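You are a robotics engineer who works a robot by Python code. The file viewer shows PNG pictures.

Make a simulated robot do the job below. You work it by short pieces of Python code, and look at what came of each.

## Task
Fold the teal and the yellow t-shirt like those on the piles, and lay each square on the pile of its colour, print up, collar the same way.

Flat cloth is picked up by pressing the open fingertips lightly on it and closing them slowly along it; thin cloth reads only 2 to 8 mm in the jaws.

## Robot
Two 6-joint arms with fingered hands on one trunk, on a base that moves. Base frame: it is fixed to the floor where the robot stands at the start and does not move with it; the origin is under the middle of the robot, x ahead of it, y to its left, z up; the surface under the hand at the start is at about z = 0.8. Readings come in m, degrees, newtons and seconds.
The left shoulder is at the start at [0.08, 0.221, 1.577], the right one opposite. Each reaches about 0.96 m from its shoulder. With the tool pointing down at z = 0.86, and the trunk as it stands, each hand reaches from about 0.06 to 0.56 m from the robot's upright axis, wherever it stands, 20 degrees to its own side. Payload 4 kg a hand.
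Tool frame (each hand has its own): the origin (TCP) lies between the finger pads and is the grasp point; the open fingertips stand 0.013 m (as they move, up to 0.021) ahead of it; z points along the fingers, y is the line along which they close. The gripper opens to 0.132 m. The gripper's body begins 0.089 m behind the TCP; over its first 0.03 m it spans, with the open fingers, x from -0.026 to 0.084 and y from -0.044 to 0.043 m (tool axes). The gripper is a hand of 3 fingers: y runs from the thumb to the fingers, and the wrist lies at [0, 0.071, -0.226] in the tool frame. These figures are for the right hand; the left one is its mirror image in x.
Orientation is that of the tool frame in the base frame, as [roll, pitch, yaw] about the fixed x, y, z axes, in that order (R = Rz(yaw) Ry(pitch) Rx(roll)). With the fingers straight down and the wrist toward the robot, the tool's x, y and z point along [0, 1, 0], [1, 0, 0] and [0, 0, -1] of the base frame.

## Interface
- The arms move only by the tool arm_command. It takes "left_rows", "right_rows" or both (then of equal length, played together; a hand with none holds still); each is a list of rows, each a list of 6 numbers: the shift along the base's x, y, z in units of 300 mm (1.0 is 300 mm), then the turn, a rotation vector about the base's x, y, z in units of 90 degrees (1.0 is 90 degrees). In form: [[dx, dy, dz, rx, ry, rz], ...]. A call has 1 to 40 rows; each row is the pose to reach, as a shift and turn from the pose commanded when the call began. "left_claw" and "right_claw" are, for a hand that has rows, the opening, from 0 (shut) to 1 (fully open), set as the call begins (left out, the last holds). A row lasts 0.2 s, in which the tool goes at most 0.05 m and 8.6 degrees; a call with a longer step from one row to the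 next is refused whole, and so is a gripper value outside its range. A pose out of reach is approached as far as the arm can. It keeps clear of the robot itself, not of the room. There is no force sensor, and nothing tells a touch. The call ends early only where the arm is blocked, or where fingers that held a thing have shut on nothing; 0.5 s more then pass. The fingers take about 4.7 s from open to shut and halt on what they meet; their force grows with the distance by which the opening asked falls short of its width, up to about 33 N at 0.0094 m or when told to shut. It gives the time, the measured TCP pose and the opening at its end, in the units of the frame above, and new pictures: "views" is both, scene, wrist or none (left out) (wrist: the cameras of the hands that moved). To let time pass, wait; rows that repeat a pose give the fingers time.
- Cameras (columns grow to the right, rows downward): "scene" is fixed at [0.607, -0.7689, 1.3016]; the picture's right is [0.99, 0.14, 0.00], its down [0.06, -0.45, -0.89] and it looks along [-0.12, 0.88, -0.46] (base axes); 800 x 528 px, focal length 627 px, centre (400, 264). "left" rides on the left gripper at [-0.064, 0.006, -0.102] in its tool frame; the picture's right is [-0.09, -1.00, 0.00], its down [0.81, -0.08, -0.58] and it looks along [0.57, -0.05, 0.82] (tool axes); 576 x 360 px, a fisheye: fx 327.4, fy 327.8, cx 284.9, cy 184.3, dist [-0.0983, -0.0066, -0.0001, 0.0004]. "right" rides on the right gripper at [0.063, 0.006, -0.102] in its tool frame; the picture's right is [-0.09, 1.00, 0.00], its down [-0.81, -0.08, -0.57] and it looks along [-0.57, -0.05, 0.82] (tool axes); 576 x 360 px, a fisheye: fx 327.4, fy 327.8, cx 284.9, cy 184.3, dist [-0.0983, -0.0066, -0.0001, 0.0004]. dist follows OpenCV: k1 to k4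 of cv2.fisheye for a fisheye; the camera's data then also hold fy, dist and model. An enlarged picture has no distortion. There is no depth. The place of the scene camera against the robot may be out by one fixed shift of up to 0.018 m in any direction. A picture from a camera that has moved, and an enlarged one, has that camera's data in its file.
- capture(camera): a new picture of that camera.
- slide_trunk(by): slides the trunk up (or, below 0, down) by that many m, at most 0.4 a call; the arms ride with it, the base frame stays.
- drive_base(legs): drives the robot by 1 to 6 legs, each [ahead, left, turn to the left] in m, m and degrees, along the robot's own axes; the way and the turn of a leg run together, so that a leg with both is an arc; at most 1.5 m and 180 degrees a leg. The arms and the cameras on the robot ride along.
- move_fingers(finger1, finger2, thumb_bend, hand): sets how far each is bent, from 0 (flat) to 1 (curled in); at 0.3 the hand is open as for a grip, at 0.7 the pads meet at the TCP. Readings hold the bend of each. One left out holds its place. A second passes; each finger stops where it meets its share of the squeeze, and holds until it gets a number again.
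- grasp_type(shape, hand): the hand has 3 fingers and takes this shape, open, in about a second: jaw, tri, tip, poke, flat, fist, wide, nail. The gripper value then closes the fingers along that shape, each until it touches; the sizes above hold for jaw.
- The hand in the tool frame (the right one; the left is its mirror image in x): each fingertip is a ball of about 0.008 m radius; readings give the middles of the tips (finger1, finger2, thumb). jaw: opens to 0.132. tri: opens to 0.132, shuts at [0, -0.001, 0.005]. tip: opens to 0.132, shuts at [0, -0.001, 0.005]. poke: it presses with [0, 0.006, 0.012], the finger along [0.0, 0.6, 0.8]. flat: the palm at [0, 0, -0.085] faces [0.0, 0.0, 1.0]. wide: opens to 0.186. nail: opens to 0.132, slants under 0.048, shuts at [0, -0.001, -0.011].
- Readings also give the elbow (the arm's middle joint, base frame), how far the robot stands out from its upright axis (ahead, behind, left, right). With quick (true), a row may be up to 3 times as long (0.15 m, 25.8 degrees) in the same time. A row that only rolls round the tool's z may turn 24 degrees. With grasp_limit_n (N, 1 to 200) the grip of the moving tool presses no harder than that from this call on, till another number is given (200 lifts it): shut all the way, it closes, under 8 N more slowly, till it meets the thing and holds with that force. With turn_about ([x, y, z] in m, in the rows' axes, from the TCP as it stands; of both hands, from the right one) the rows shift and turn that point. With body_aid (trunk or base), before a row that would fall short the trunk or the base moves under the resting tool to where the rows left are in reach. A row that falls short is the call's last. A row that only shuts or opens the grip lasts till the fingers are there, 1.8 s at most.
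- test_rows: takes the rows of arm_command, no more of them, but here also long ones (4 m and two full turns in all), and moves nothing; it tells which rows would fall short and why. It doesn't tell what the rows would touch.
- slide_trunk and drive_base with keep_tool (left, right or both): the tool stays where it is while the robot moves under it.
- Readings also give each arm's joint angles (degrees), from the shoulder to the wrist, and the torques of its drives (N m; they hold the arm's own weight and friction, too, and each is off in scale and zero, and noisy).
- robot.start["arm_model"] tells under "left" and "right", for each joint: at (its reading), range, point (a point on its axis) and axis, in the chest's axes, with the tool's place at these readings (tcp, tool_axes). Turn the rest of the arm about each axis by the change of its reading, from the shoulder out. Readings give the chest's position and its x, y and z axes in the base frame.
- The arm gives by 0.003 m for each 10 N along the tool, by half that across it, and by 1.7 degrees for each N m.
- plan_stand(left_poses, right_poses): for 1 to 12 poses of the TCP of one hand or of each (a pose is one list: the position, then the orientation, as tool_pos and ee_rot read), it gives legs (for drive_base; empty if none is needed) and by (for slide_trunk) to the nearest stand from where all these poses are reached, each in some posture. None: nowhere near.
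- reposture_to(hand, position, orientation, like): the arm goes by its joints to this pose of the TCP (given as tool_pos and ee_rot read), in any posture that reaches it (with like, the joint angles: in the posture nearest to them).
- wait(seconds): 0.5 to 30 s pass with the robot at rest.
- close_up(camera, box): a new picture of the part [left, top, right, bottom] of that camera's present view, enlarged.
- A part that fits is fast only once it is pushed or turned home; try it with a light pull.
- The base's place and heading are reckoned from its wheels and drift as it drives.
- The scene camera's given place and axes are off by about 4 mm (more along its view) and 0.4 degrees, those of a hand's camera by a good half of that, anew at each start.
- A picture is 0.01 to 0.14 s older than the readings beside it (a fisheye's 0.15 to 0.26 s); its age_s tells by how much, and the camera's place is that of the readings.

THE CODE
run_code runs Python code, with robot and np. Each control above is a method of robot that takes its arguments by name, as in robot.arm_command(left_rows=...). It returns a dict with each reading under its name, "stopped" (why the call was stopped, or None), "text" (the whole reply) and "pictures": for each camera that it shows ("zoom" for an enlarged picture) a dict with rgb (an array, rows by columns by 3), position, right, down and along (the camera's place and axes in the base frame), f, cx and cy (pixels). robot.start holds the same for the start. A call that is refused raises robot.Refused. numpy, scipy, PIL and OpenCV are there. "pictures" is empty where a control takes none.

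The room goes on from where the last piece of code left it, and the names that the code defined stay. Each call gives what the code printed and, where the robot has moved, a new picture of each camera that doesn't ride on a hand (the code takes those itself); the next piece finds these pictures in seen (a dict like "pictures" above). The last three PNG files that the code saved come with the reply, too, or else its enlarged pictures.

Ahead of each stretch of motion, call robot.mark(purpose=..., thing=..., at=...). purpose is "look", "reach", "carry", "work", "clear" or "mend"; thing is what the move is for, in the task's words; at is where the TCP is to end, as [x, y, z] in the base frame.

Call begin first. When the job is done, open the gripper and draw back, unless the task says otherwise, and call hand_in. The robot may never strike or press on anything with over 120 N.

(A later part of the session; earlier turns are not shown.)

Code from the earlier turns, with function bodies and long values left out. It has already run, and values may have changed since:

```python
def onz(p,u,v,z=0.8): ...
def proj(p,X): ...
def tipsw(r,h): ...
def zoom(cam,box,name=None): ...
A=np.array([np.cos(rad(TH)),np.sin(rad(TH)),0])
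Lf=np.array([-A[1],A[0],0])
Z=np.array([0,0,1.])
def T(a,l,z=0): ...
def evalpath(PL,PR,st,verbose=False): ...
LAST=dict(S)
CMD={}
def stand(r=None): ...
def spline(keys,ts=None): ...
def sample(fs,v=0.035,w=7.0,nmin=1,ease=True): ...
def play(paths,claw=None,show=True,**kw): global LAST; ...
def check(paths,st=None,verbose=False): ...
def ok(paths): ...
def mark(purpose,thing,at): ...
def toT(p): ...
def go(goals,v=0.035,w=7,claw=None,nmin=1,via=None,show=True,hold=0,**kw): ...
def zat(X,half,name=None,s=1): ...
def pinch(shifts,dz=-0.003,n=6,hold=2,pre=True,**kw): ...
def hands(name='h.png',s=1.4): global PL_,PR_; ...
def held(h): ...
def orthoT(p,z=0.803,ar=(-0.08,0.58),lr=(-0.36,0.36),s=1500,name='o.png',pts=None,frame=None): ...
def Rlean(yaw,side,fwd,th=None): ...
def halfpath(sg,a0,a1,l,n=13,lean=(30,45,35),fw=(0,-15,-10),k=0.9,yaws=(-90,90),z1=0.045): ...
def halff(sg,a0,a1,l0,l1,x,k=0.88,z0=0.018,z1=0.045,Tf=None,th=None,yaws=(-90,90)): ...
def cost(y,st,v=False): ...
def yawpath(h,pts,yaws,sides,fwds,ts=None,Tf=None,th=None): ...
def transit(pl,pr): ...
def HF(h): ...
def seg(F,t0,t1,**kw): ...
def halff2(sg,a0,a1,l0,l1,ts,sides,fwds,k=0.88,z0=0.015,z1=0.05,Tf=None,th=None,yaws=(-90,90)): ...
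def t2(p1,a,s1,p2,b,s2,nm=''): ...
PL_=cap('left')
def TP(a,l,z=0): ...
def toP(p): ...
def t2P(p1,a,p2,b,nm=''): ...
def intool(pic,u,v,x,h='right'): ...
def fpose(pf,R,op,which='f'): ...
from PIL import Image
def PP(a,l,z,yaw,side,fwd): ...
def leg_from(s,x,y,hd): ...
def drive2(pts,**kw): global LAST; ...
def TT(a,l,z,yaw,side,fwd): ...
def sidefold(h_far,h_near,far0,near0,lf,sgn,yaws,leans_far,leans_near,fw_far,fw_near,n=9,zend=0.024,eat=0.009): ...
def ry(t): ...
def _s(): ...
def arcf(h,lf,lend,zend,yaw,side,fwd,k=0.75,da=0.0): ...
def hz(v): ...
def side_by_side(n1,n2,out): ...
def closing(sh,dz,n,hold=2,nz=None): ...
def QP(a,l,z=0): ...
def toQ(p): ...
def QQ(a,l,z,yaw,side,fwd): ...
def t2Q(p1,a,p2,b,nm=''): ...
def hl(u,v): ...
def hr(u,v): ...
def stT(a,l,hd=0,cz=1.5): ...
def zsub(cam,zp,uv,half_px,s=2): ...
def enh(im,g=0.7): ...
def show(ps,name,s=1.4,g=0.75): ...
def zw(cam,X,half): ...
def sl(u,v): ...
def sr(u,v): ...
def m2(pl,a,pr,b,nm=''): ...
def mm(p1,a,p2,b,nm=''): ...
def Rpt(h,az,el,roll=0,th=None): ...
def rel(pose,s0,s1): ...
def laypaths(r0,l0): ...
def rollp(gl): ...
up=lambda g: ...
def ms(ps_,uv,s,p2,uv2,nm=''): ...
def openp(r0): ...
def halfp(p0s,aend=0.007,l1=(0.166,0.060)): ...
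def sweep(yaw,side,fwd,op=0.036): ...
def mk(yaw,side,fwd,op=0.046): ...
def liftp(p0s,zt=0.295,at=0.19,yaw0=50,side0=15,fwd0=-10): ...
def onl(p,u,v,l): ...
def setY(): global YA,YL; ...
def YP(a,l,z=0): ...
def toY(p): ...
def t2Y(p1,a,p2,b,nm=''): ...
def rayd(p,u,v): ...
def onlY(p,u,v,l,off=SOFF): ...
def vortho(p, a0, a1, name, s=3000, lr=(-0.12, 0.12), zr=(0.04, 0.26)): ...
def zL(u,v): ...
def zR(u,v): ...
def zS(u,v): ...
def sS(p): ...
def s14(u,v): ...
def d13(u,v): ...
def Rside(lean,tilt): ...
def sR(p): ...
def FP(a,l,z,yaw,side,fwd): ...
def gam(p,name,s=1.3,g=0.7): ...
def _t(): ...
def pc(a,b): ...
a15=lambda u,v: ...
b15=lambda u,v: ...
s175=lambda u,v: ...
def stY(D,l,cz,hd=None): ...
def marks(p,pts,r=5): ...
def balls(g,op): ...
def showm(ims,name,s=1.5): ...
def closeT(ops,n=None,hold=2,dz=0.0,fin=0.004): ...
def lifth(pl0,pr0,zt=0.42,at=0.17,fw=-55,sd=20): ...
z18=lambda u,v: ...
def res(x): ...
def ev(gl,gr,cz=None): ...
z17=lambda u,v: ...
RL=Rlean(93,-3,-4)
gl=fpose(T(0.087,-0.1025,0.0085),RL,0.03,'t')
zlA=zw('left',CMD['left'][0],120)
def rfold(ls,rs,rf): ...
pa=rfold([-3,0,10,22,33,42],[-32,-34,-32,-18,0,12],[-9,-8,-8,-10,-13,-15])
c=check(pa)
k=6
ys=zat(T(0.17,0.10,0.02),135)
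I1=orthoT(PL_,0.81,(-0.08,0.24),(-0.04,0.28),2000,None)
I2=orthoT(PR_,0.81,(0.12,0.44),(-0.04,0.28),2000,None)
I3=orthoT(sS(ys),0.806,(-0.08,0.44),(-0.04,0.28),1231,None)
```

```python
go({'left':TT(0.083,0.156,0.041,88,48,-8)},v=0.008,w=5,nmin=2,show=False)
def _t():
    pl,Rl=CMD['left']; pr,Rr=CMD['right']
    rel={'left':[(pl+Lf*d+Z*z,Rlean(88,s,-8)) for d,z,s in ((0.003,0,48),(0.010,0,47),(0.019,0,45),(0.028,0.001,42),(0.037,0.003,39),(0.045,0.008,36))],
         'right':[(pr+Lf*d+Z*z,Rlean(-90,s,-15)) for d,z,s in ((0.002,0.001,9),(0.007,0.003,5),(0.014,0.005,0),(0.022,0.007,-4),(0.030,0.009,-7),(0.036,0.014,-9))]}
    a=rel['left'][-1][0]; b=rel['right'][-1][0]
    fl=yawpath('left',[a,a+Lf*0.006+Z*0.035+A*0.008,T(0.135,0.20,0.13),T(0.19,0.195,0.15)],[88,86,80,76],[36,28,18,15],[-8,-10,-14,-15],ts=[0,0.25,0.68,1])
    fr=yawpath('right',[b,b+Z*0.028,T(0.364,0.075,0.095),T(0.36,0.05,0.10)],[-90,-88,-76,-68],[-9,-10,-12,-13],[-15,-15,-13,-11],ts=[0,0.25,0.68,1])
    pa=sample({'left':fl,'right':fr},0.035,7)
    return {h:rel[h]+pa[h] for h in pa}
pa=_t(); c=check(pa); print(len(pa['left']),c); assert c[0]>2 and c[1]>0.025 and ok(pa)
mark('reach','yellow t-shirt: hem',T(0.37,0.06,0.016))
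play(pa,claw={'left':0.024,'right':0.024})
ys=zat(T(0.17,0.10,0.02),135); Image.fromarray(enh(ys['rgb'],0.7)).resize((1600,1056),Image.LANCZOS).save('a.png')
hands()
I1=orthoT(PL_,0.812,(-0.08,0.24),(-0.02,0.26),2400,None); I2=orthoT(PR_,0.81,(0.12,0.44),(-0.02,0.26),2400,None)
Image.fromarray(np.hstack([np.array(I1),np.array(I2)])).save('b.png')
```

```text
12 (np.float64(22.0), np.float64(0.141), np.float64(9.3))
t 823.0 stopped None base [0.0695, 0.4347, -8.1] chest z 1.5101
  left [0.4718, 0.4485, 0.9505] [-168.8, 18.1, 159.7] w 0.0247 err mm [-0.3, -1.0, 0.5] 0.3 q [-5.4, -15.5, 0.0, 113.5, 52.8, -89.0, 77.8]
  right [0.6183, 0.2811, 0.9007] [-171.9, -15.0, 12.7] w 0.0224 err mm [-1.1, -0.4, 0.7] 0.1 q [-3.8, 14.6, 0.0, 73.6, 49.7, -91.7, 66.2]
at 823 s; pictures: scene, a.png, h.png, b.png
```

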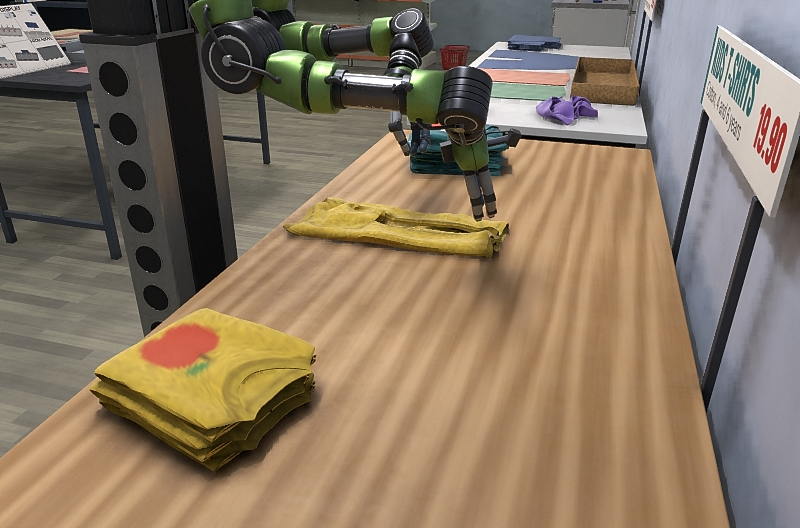

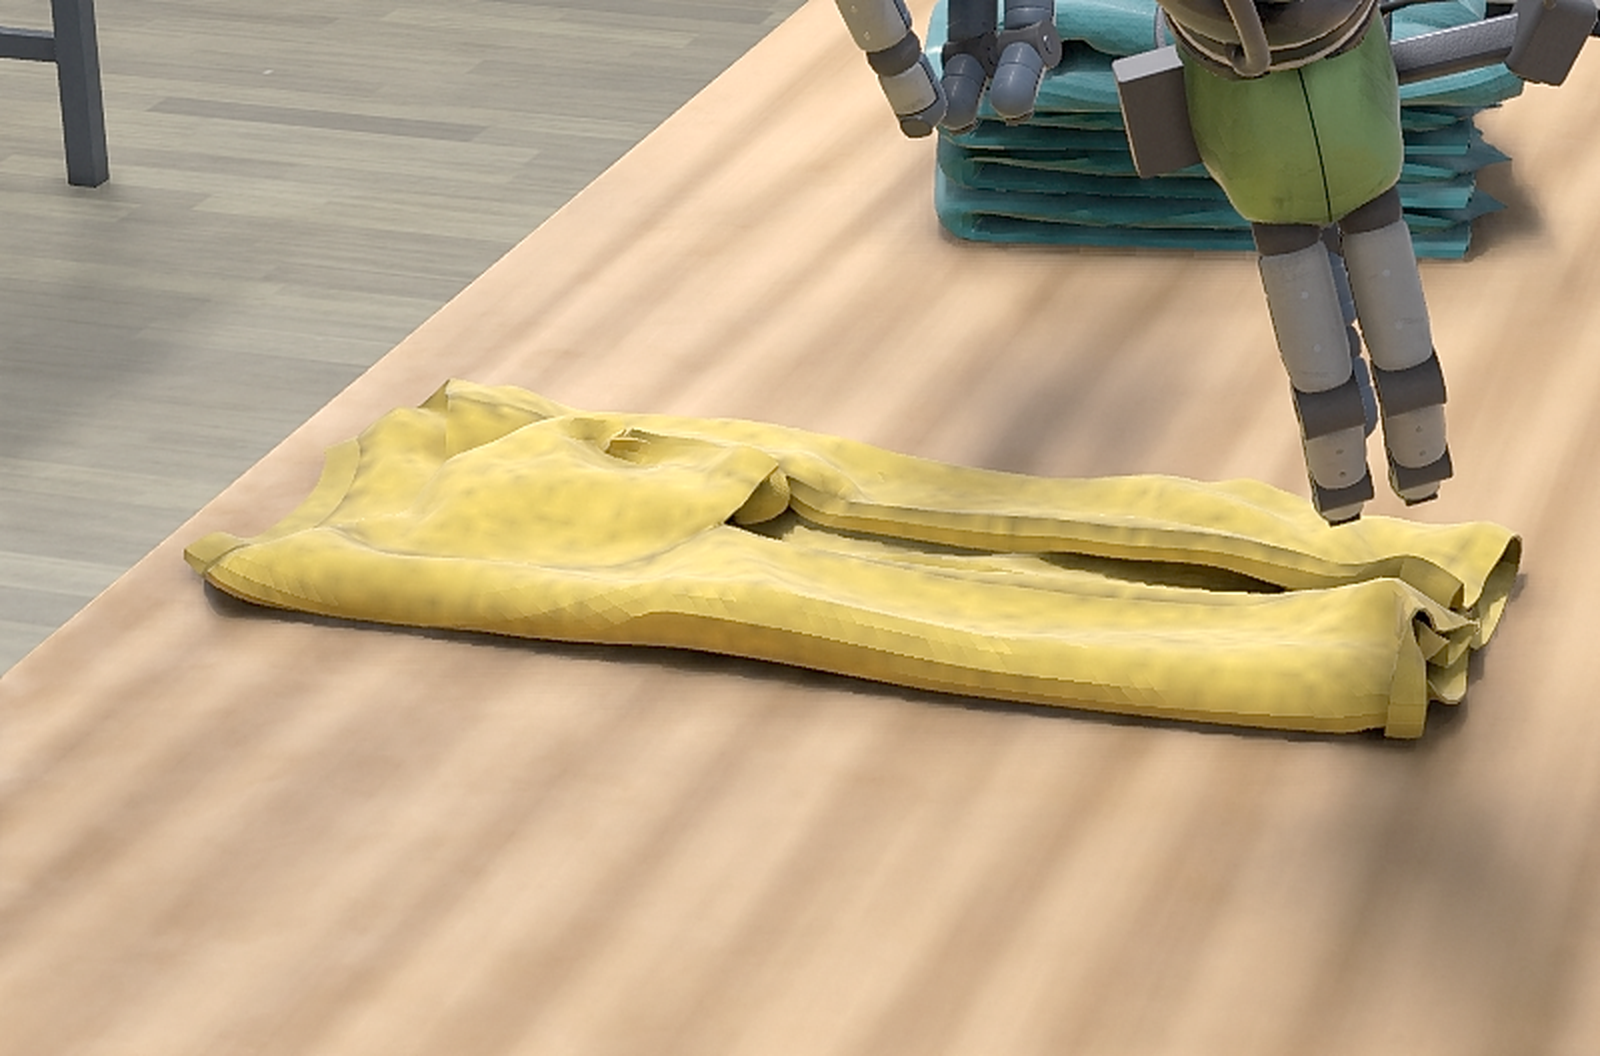

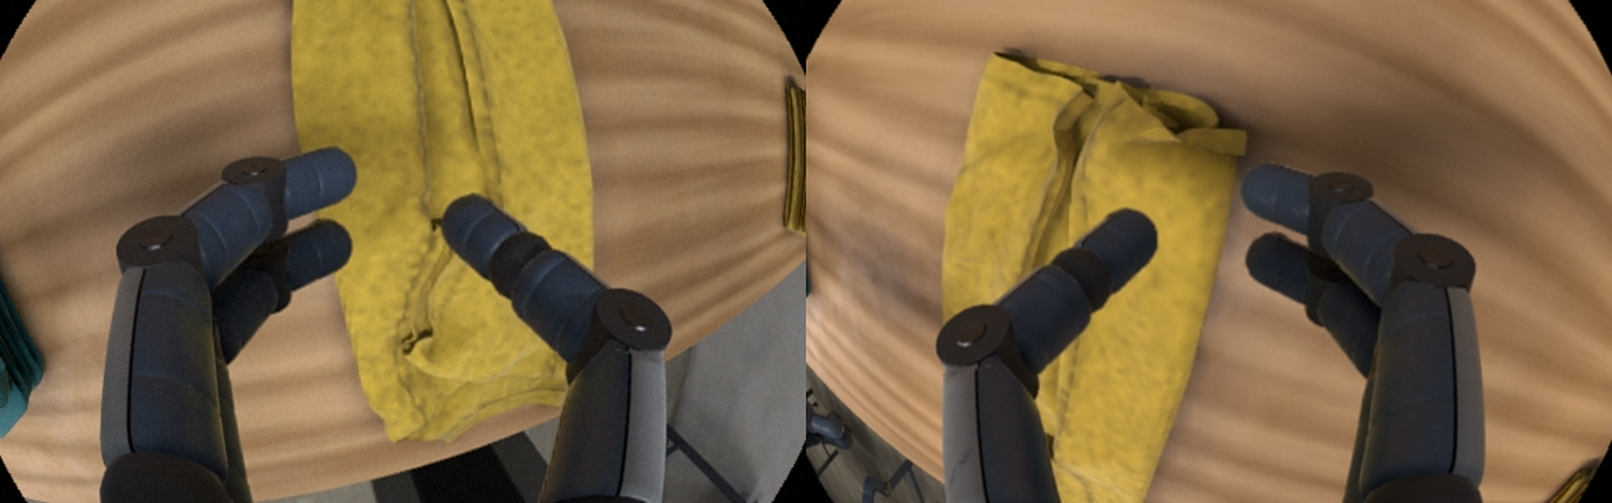

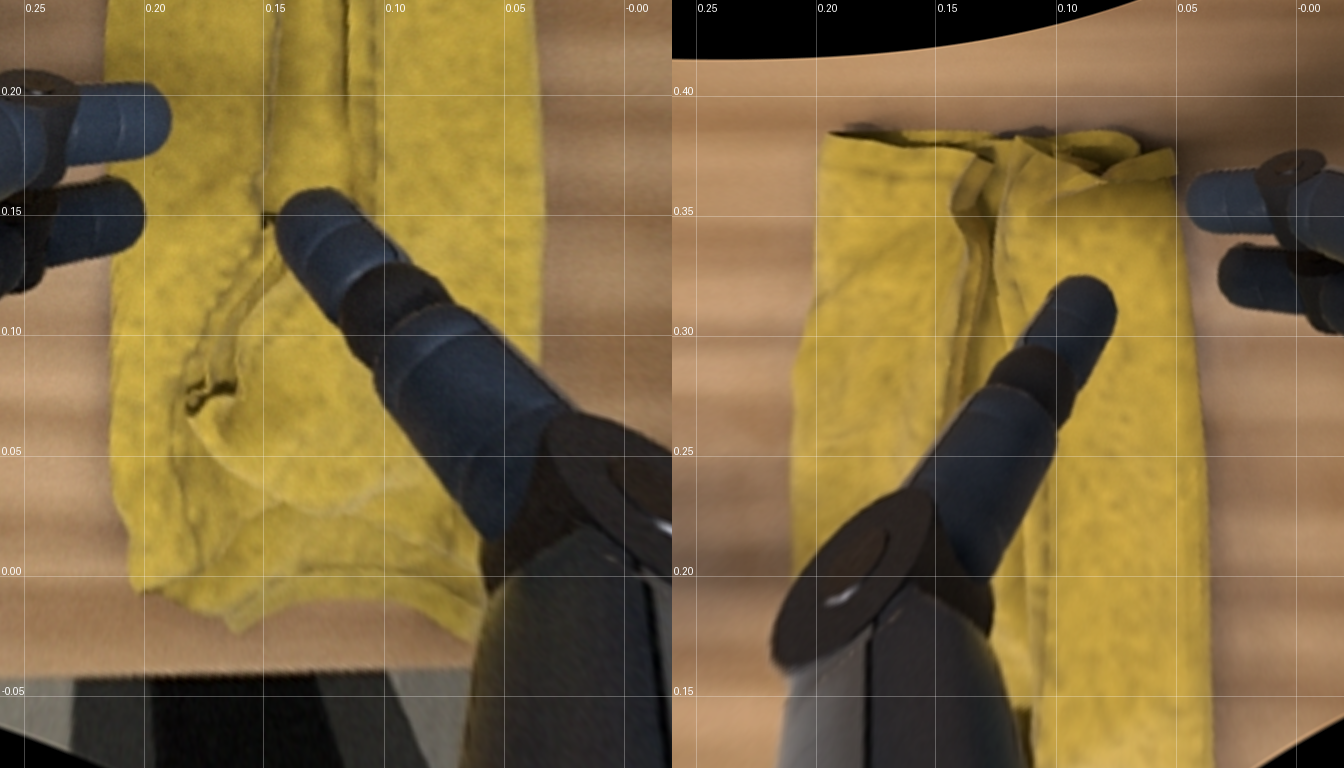

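```python
zsS=zat(T(0.02,0.11,0.01),50); Image.fromarray(enh(zsS['rgb'],0.8)).resize((1400,924),Image.LANCZOS).save('a.png')
zsH=zat(T(0.36,0.11,0.015),45); Image.fromarray(enh(zsH['rgb'],0.8)).resize((1400,924),Image.LANCZOS).save('b.png')
zlA=zw('left',T(0.02,0.14,0.01),80); zrA=zw('right',T(0.365,0.12,0.01),105); show([zlA,zrA],'c.png',1.5)
```

```text
at 823 s; pictures: a.png, b.png, c.png
```

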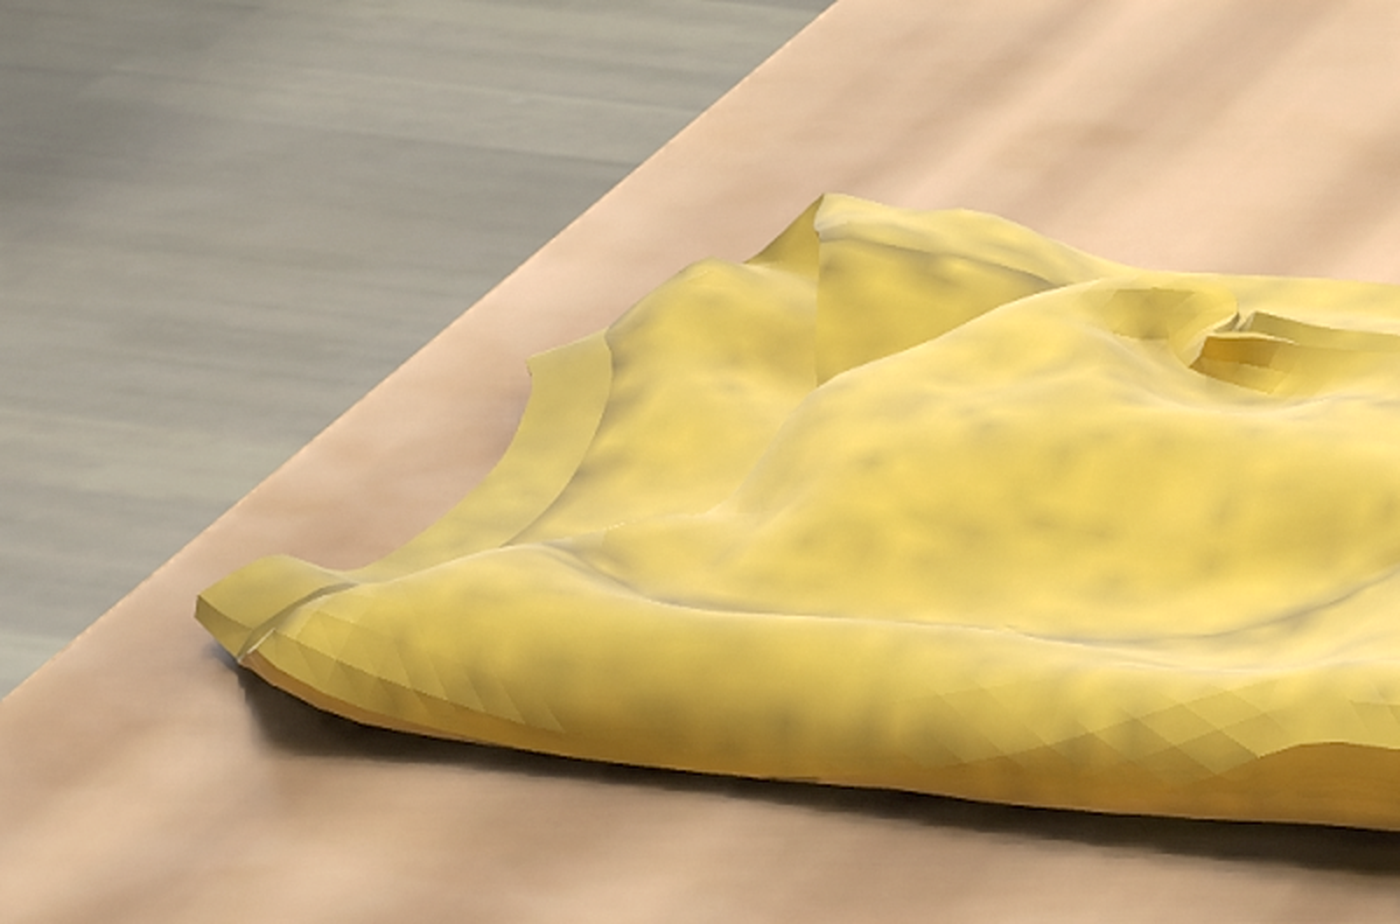

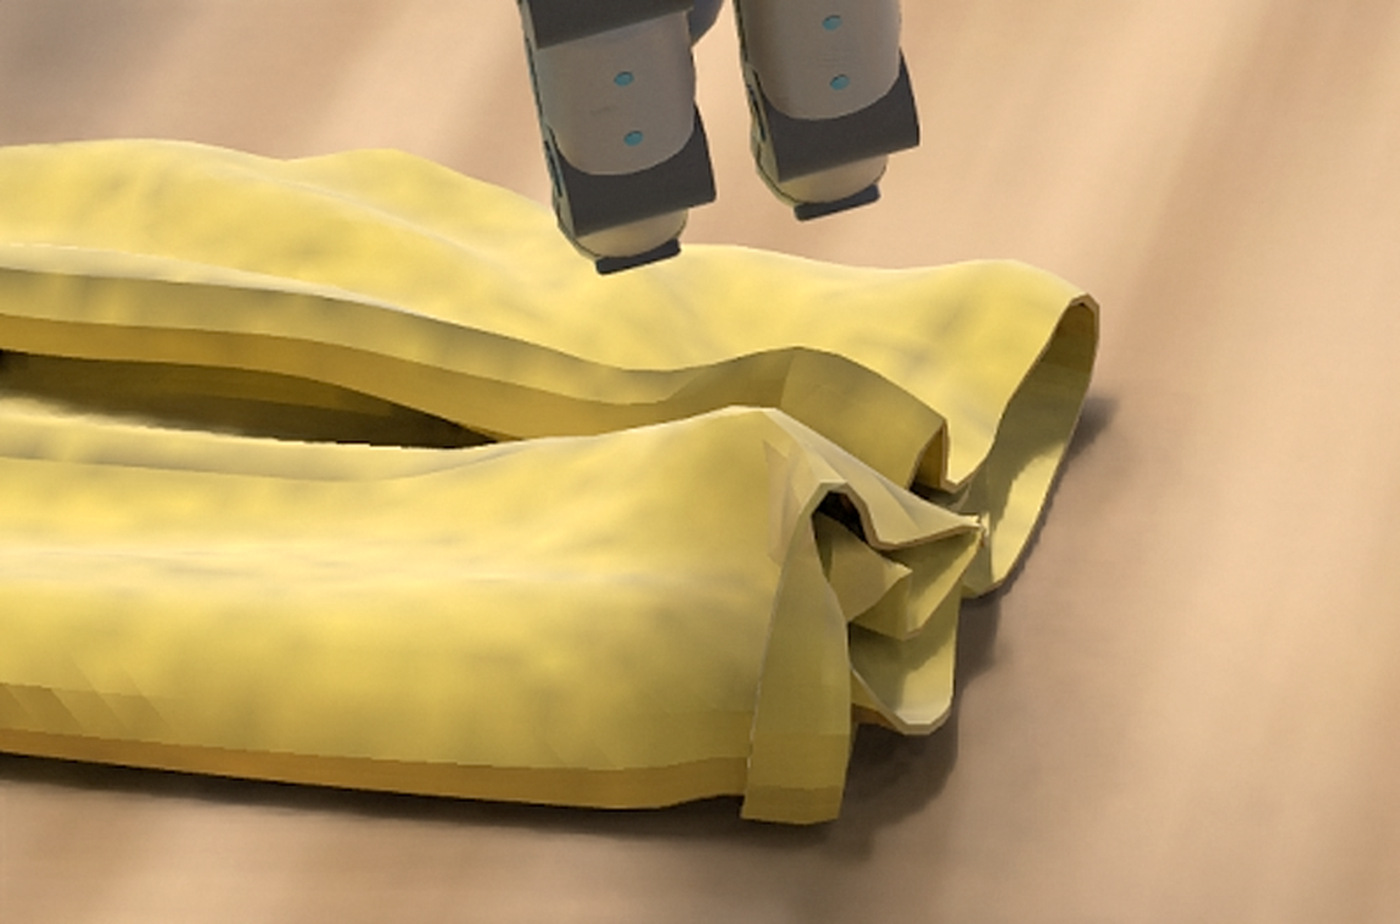

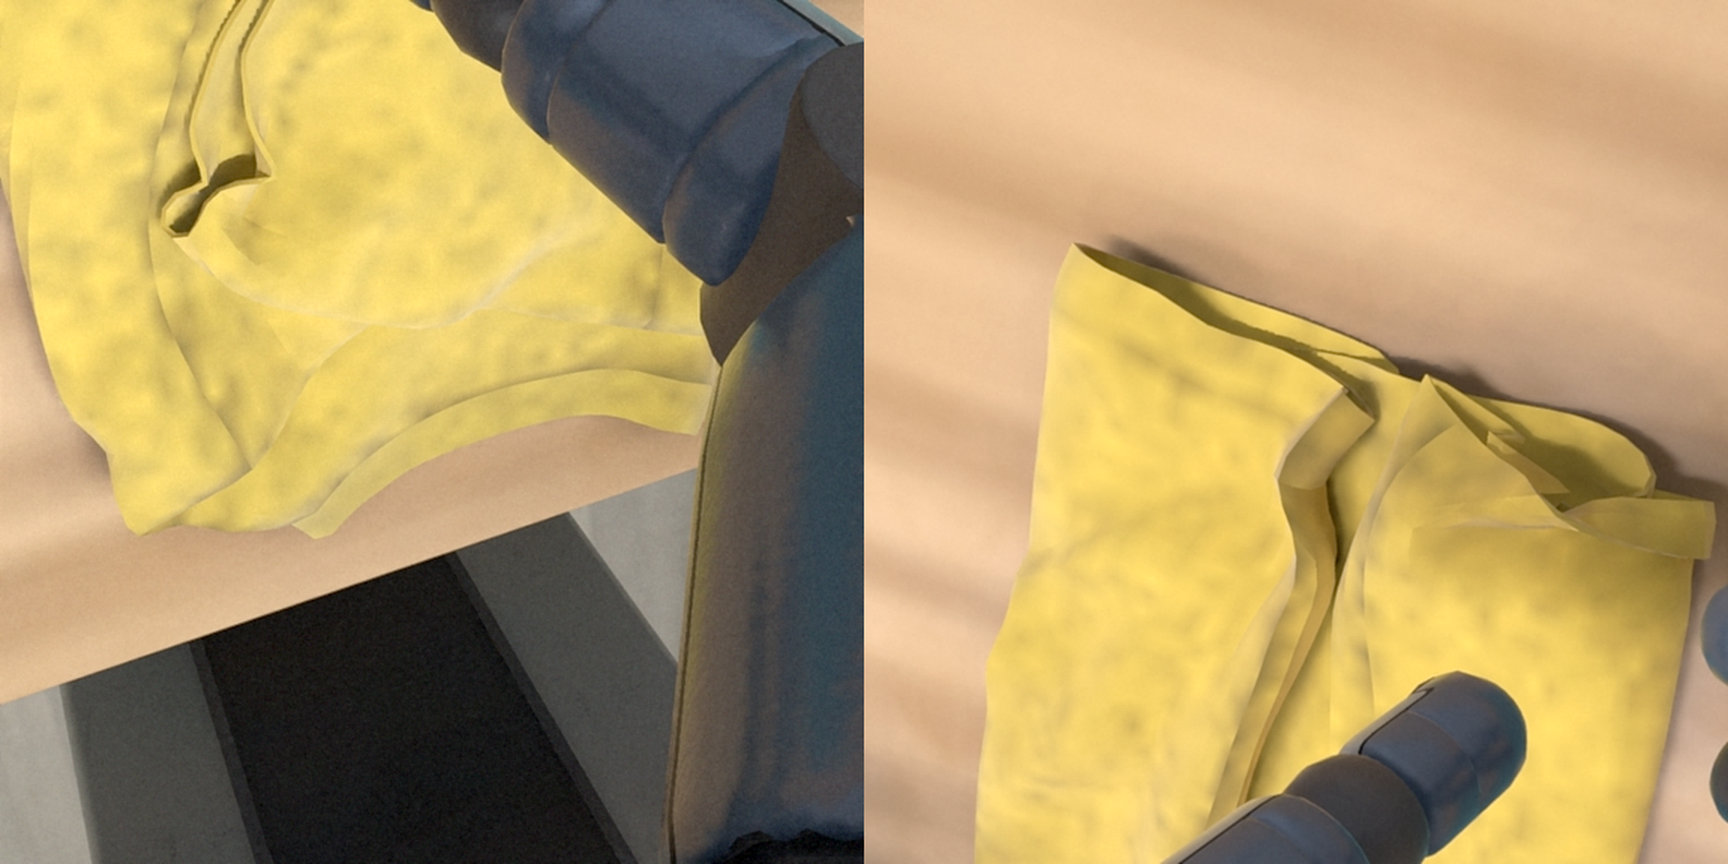

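```python
RL=Rlean(62,14,-5); RR=Rlean(-62,-17,-5)
gl=fpose(T(0.383,0.205,0.0085),RL,0.036); gr=fpose(T(0.376,0.039,0.0085),RR,0.036)
p0s={'left':gl[0]-0.017*hz(RL[:,1]),'right':gr[0]-0.017*hz(RR[:,1])}
print([toT(p) for p in p0s.values()],[toT(x) for x in balls(gl,0.036)],[toT(x) for x in balls(gr,0.036)])
print(evalpath([gl],[gr],stand()),evalpath([(p0s['left'],RL)],[(p0s['right'],RR)],stand()))
def halfq(p0s,aend=0.007,l1=(0.171,0.078),s0=(14,17),sd=(22,34,39,35,28,25)):
    fs={}
    for h,s,le,si in (('left',1,l1[0],s0[0]),('right',-1,l1[1],s0[1])):
        p0=toT(p0s[h]); l0=p0[1]; a0=p0[0]; D=a0-aend
        pts=[p0s[h]]+[T(a0-u*D,l0+(le-l0)*w,z) for u,w,z in ((0.06,0.1,0.056),(0.26,0.35,0.10),(0.52,0.6,0.115),(0.78,0.85,0.10),(0.955,1,0.062),(1,1,0.038))]
        fs[h]=yawpath(h,pts,s*np.array([62,56,34,2,-28,-45,-48]),s*np.array([si,*sd]),[-5,-14,-30,-38,-34,-27,-24],ts=[0,0.1,0.3,0.52,0.74,0.92,1])
    return sample(fs,0.035,7)
pa=halfq(p0s); print(len(pa['left']),check(pa))
print([round(float(evalpath([pa['left'][i]],[pa['right'][i]],stand())[1]),3) for i in range(len(pa['left']))])
```

```text
[array([0.3619, 0.1689, 0.0178]), array([0.3548, 0.0745, 0.0189])] [array([0.3935, 0.1996, 0.0108]), array([0.3725, 0.2104, 0.0062]), array([0.3576, 0.1596, 0.0186])] [array([0.3655, 0.0337, 0.0059]), array([0.3865, 0.0443, 0.0111]), array([0.3505, 0.0838, 0.021 ])]
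(np.float64(23.3), np.float64(0.054), 0) (np.float64(26.8), np.float64(0.025), 0)
21 (np.float64(29.4), np.float64(0.023), np.float64(11.7))
[0.025, 0.025, 0.024, 0.024, 0.024, 0.024, 0.024, 0.024, 0.024, 0.024, 0.024, 0.024, 0.024, 0.023, 0.023, 0.023, 0.023, 0.023, 0.023, 0.023, 0.023]
at 823 s; pictures: none, as the robot has not moved
```

```python
gl=fpose(T(0.383,0.205,0.009),RL,0.036); gr=fpose(T(0.376,0.039,0.0092),RR,0.036)
fl=spline([CMD['left'],TT(0.30,0.192,0.10,68,15,-11),(gl[0]+Z*0.024,RL)],[0,0.6,1])
fr=spline([CMD['right'],(gr[0]+Z*0.028,RR)])
pa=sample({'left':fl,'right':fr},0.035,6); c=check(pa); print(c); assert c[0]>2 and c[1]>0.025 and ok(pa)
play(pa,claw={'left':0.036,'right':0.036})
zlA=zw('left',T(0.37,0.18,0.01),130); zrA=zw('right',T(0.365,0.06,0.01),130); showm([marks(zlA,balls(gl,0.036)),marks(zrA,balls(gr,0.036))],'a.png')
```

```text
(np.float64(21.2), np.float64(0.054), np.float64(14.0))
t 825.3 stopped None base [0.0695, 0.4347, -8.1] chest z 1.5101
  left [0.6485, 0.4118, 0.8424] [-169.9, 11.0, 144.8] w 0.0365 err mm [-0.3, -0.6, 0.1] 0.2 q [-5.2, 26.1, 0.0, 46.3, 49.2, -88.4, 54.0]
  right [0.6227, 0.2907, 0.8474] [-167.3, -12.5, 18.4] w 0.0342 err mm [-1.2, 0.1, -0.2] 0.3 q [-3.4, 23.6, 0.0, 50.0, 51.6, -90.8, 53.1]
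at 825 s; pictures: scene, a.png
```

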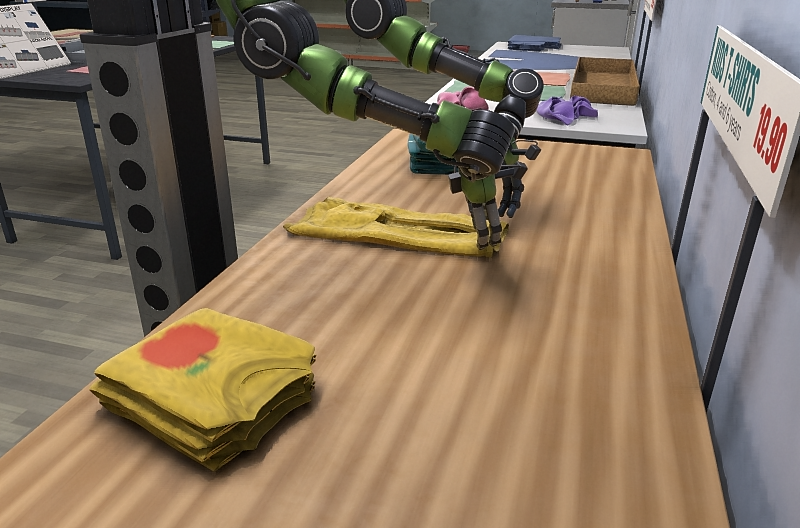

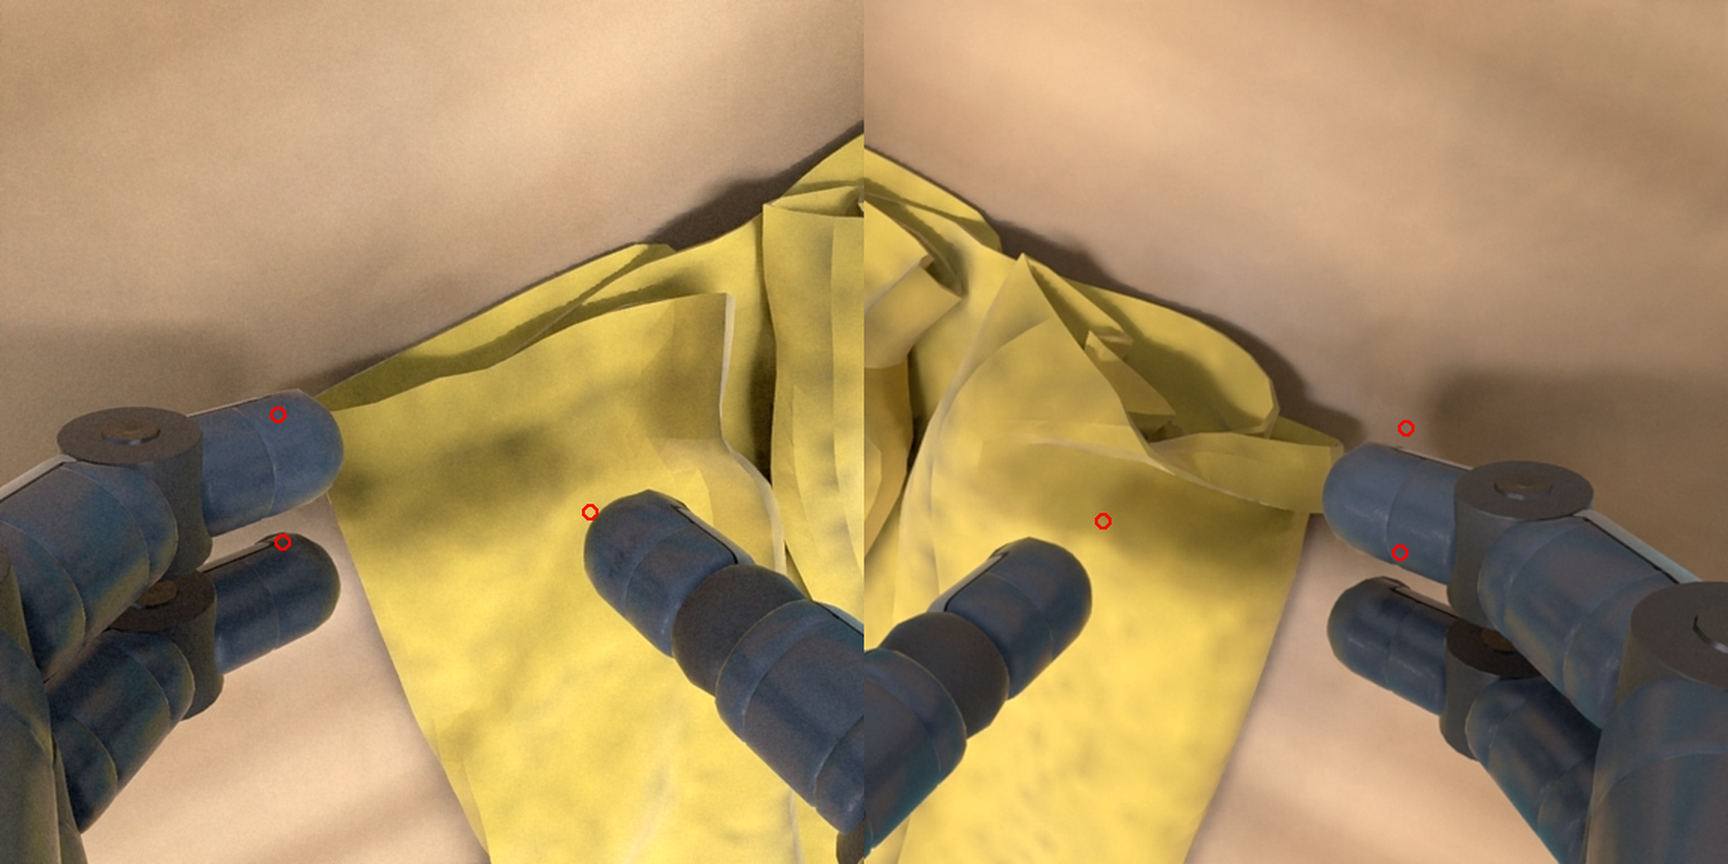

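```python
gl=fpose(T(0.383,0.2065,0.009),RL,0.040); gr=fpose(T(0.375,0.0415,0.0092),RR,0.035)
go({'left':gl,'right':gr},v=0.01,claw={'left':0.040},show=False)
print([toT(x) for h in ('left','right') for x in tipsw(LAST,h)])
pinch({'left':-hz(RL[:,1])*0.019,'right':-hz(RR[:,1])*0.016},dz=-0.002,n=7,hold=2)
print(held('left'),held('right'),LAST['left_bend'],LAST['right_bend'],toT(CMD['left'][0]),toT(CMD['right'][0]))
zlA=zw('left',CMD['left'][0],130); zrA=zw('right',CMD['right'][0],130); show([zlA,zrA],'a.png',1.5)
```

```text
[array([0.3944, 0.2001, 0.0131]), array([0.3732, 0.2096, 0.0096]), array([0.3576, 0.1577, 0.0224]), array([0.3863, 0.0451, 0.0123]), array([0.365 , 0.0356, 0.0083]), array([0.3506, 0.0842, 0.0234])]
t 829.2 stopped None base [0.0695, 0.4347, -8.1] chest z 1.5101
  left [0.6378, 0.3963, 0.8186] [-170.1, 11.0, 144.9] w 0.0 err mm [1.5, -0.9, 1.9] 0.4 q [-7.3, 27.4, 0.0, 39.6, 50.0, -83.3, 51.2]
  right [0.617, 0.3073, 0.8182] [-167.3, -12.4, 18.4] w 0.0 err mm [-0.6, -0.4, 0.7] 0.2 q [-5.3, 25.6, 0.0, 41.3, 52.3, -85.3, 49.0]
0.0173 0.0123 [0.7, 0.7, 0.7] [0.71, 0.71, 0.7] [0.36   0.167  0.0167] [0.3545 0.0757 0.0175]
at 830 s; pictures: scene, a.png
```

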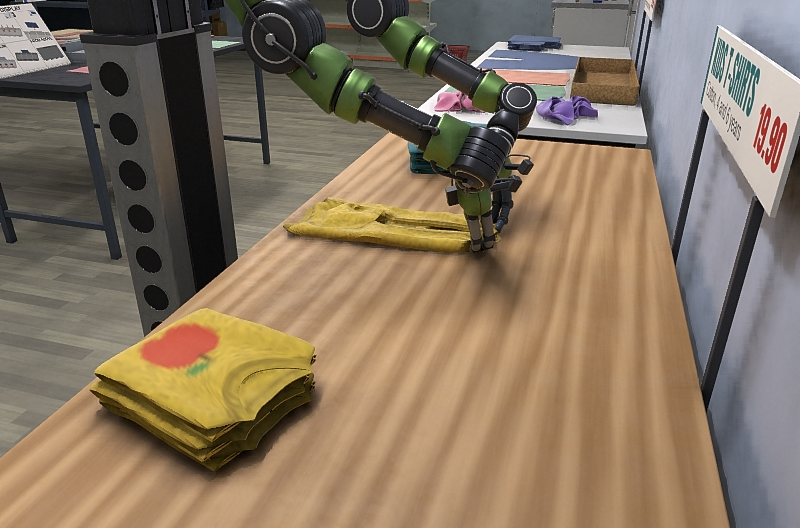

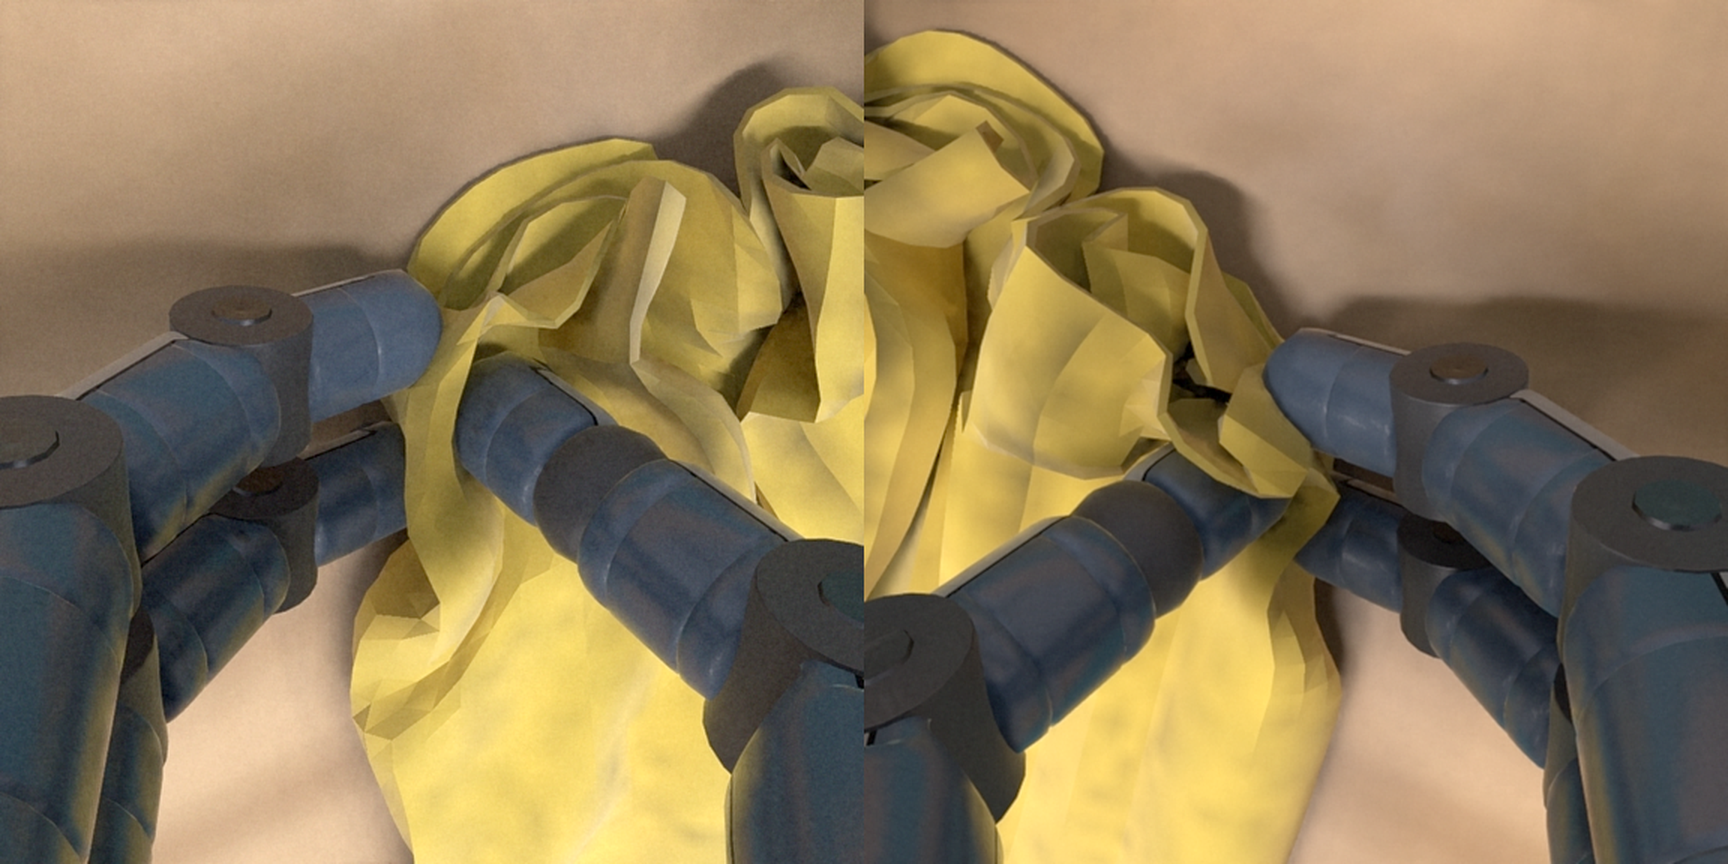

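```python
def halfq(p0s,aend=0.012,l1=(0.181,0.069),s0=(14,17),sd=(21,33,38,34,26,23)):
    fs={}
    for h,s,le,si in (('left',1,l1[0],s0[0]),('right',-1,l1[1],s0[1])):
        p0=toT(p0s[h]); l0=p0[1]; a0=p0[0]; D=a0-aend
        pts=[p0s[h]]+[T(a0-u*D,l0+(le-l0)*w,z) for u,w,z in ((0.06,0.5,0.056),(0.26,0.85,0.10),(0.52,0.95,0.115),(0.78,1,0.10),(0.955,1,0.064),(1,1,0.040))]
        fs[h]=yawpath(h,pts,s*np.array([62,56,34,2,-28,-45,-48]),s*np.array([si,*sd]),[-5,-14,-30,-38,-34,-27,-24],ts=[0,0.1,0.3,0.52,0.74,0.92,1])
    return sample(fs,0.035,7)
pa=halfq({h:CMD[h][0] for h in CMD}); c=check(pa); print(len(pa['left']),c); assert c[0]>2 and c[1]>0.02 and ok(pa)
mark('work','yellow t-shirt: fold it in half',pa['right'][-1][0])
play(pa); print(held('left'),held('right'))
hands(); ps6=zat(T(0.08,0.11,0.02),85); Image.fromarray(enh(ps6['rgb'],0.8)).resize((1600,1056),Image.LANCZOS).save('a.png')
```

```text
21 (np.float64(29.0), np.float64(0.024), np.float64(12.5))
t 835.4 stopped None base [0.0695, 0.4347, -8.1] chest z 1.5101
  left [0.2939, 0.4608, 0.8405] [146.8, -1.9, 34.2] w 0.0 err mm [-0.0, -0.5, 0.5] 0.5 q [-52.4, -33.4, 0.0, 111.4, -1.4, -85.0, 4.9]
  right [0.277, 0.3503, 0.8404] [146.8, 2.3, 129.2] w 0.0 err mm [-0.8, -0.2, 0.4] 0.2 q [-54.5, -33.0, 0.0, 111.2, -1.4, -85.1, 7.6]
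0.0136 0.0117
at 836 s; pictures: scene, h.png, a.png
```

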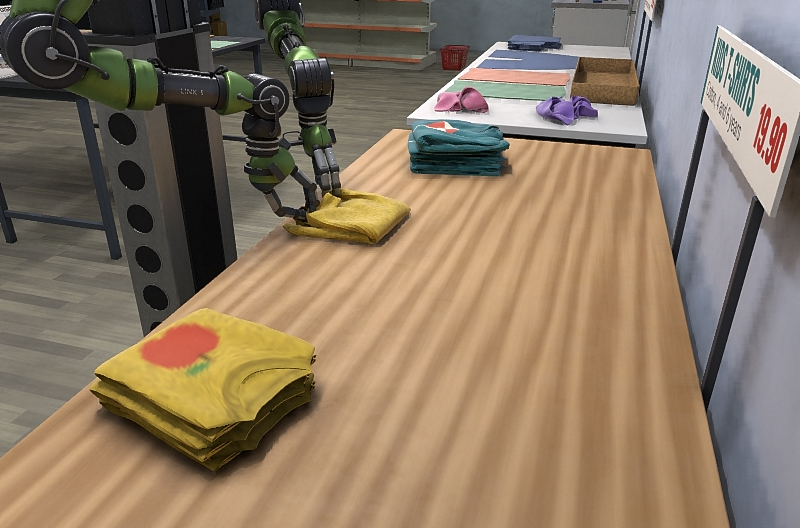

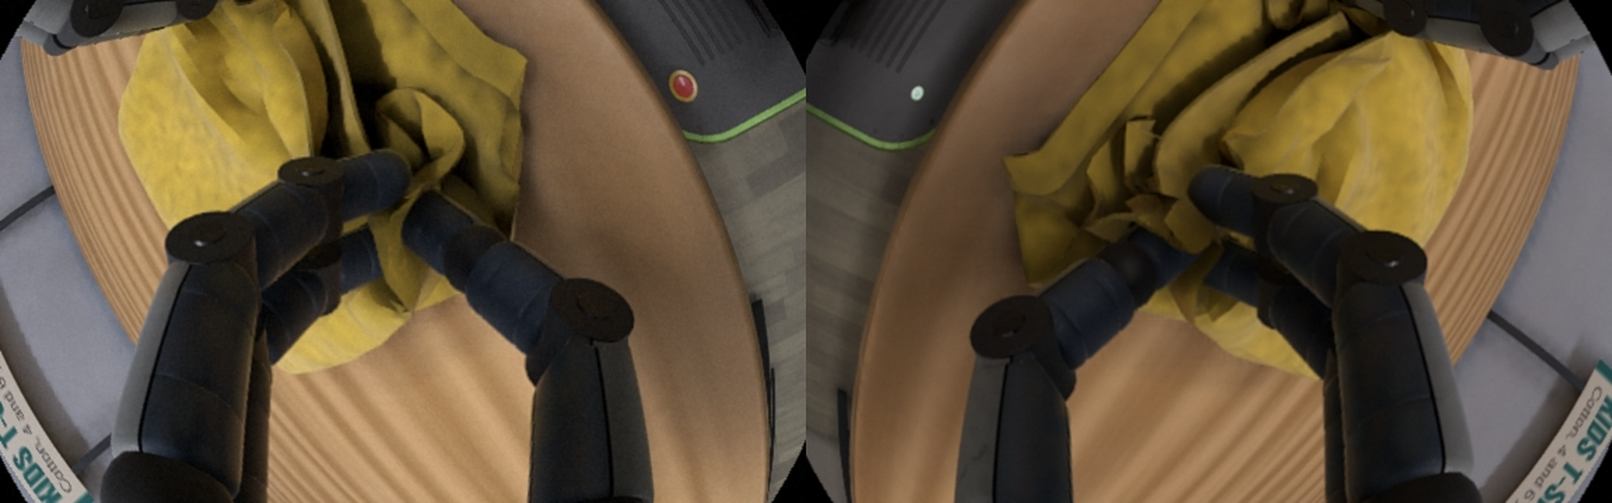

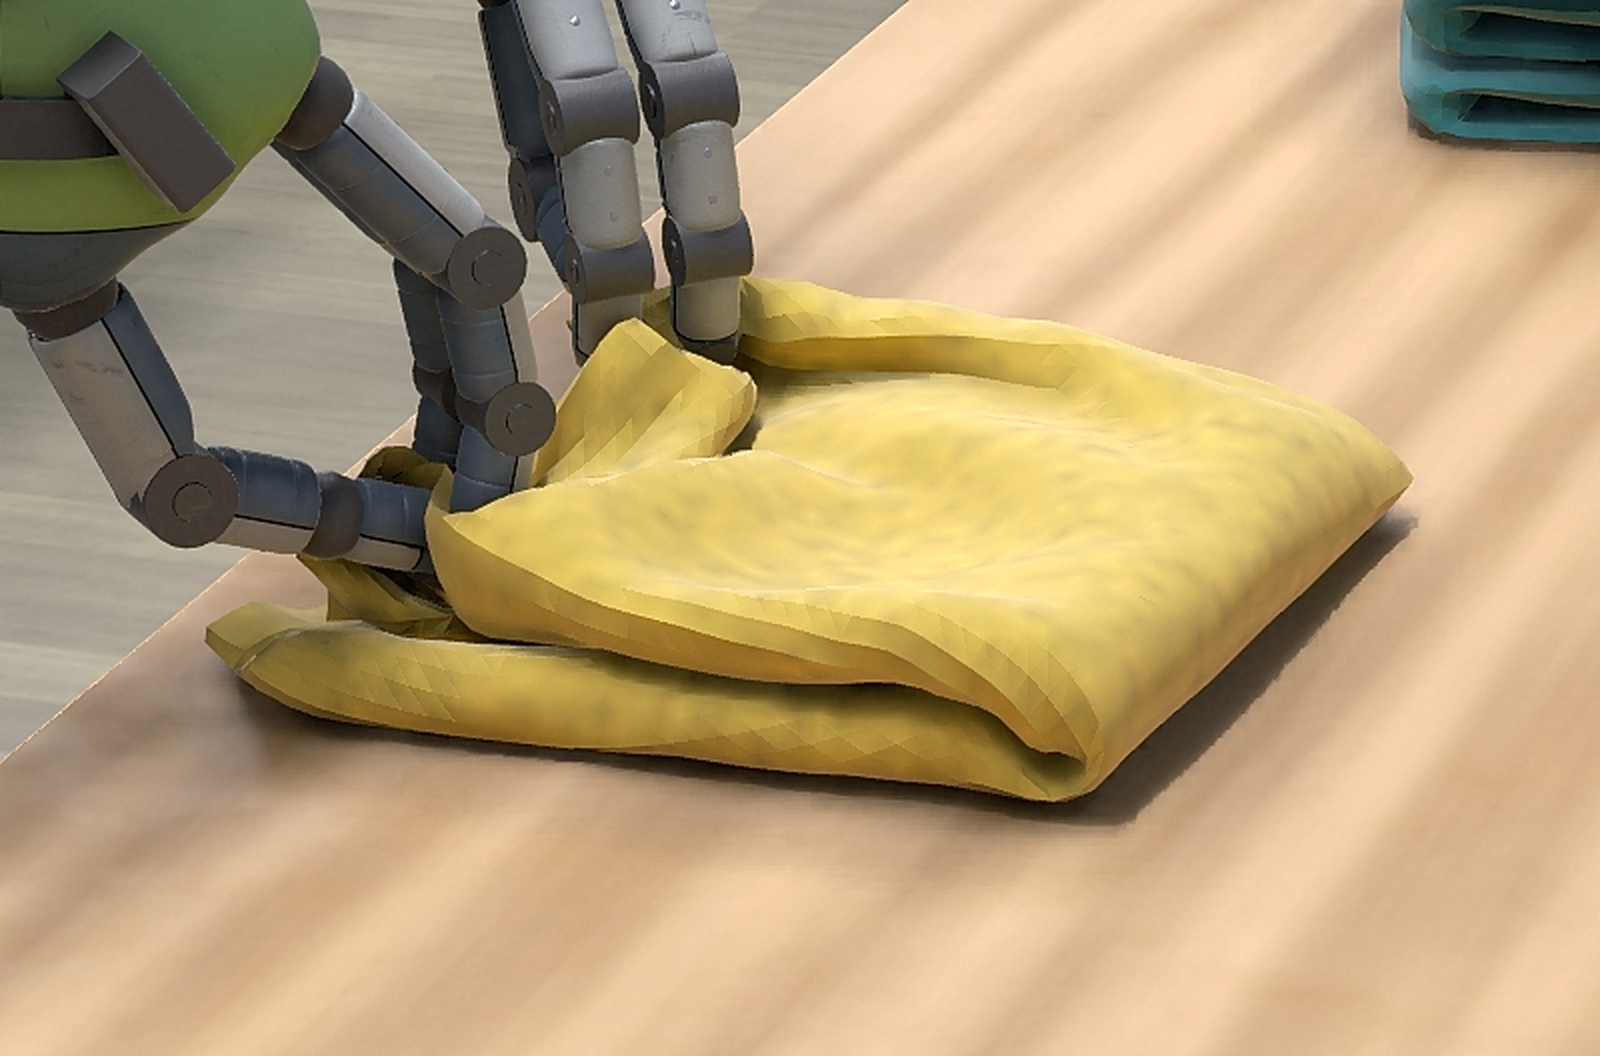

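```python
q=sS(ps6)
for nm,uv,z in (('fold R bottom',(1060,800),0.803),('fold R tip',(1103,755),0.818),('fold L tip',(1413,480),0.82),('neck R',(206,637),0.806),('neck base R',(240,672),0.804),('side R',(330,722),0.808),('side R2',(620,755),0.806),('top side R',(640,660),0.828),('top side R2',(500,638),0.83),('top side L',(1050,322),0.835),('top side L2',(760,278),0.84)):
    print(nm,toT(onz(q,uv[0]/2,uv[1]/2,z)))
print([toT(x).tolist() for h in ('left','right') for x in tipsw(LAST,h)])
for h in ('left','right'): print(h,[np.round(proj(q,x)*2).tolist() for x in tipsw(LAST,h)])
a=orthoT(PL_,z=0.825,ar=(-0.06,0.22),lr=(0.0,0.25),s=2600,name='o1.png');b=orthoT(PR_,z=0.825,ar=(-0.06,0.22),lr=(0.0,0.25),s=2600,name='o2.png')
Image.fromarray(enh(np.hstack([np.array(a),np.array(b)]),0.8)).save('oo.png')
zlA=zoom('left',[140,0,400,200]); zrA=zoom('right',[150,0,480,200]); 
im=[enh(zlA['rgb'],0.7),enh(zrA['rgb'],0.7)]; hh=min(x.shape[0] for x in im); Image.fromarray(np.hstack([x[:hh] for x in im])).resize((1728,int(hh*1.5))).save('zz.png')
```

```text
fold R bottom [0.1553 0.0496 0.003 ]
fold R tip [0.1672 0.0419 0.018 ]
fold L tip [0.189  0.1942 0.02  ]
neck R [-0.0418  0.0681  0.006 ]
neck base R [-0.0291  0.0576  0.004 ]
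side R [0.0037 0.0319 0.008 ]
side R2 [0.0649 0.0381 0.006 ]
top side R [0.0706 0.0377 0.028 ]
top side R2 [0.0412 0.0355 0.03  ]
top side L [0.0944 0.2261 0.035 ]
top side L2 [0.0262 0.2212 0.04  ]
[[0.0074, 0.1669, 0.0389], [0.0258, 0.1833, 0.039], [0.0092, 0.184, 0.0319], [0.0077, 0.0816, 0.0375], [0.0252, 0.0665, 0.0381], [0.0089, 0.0661, 0.0331]]
left [[593.0, 356.0], [698.0, 339.0], [631.0, 360.0]]
right [[438.0, 502.0], [486.0, 536.0], [414.0, 550.0]]
at 838 s; pictures: o2.png, oo.png, zz.png
```

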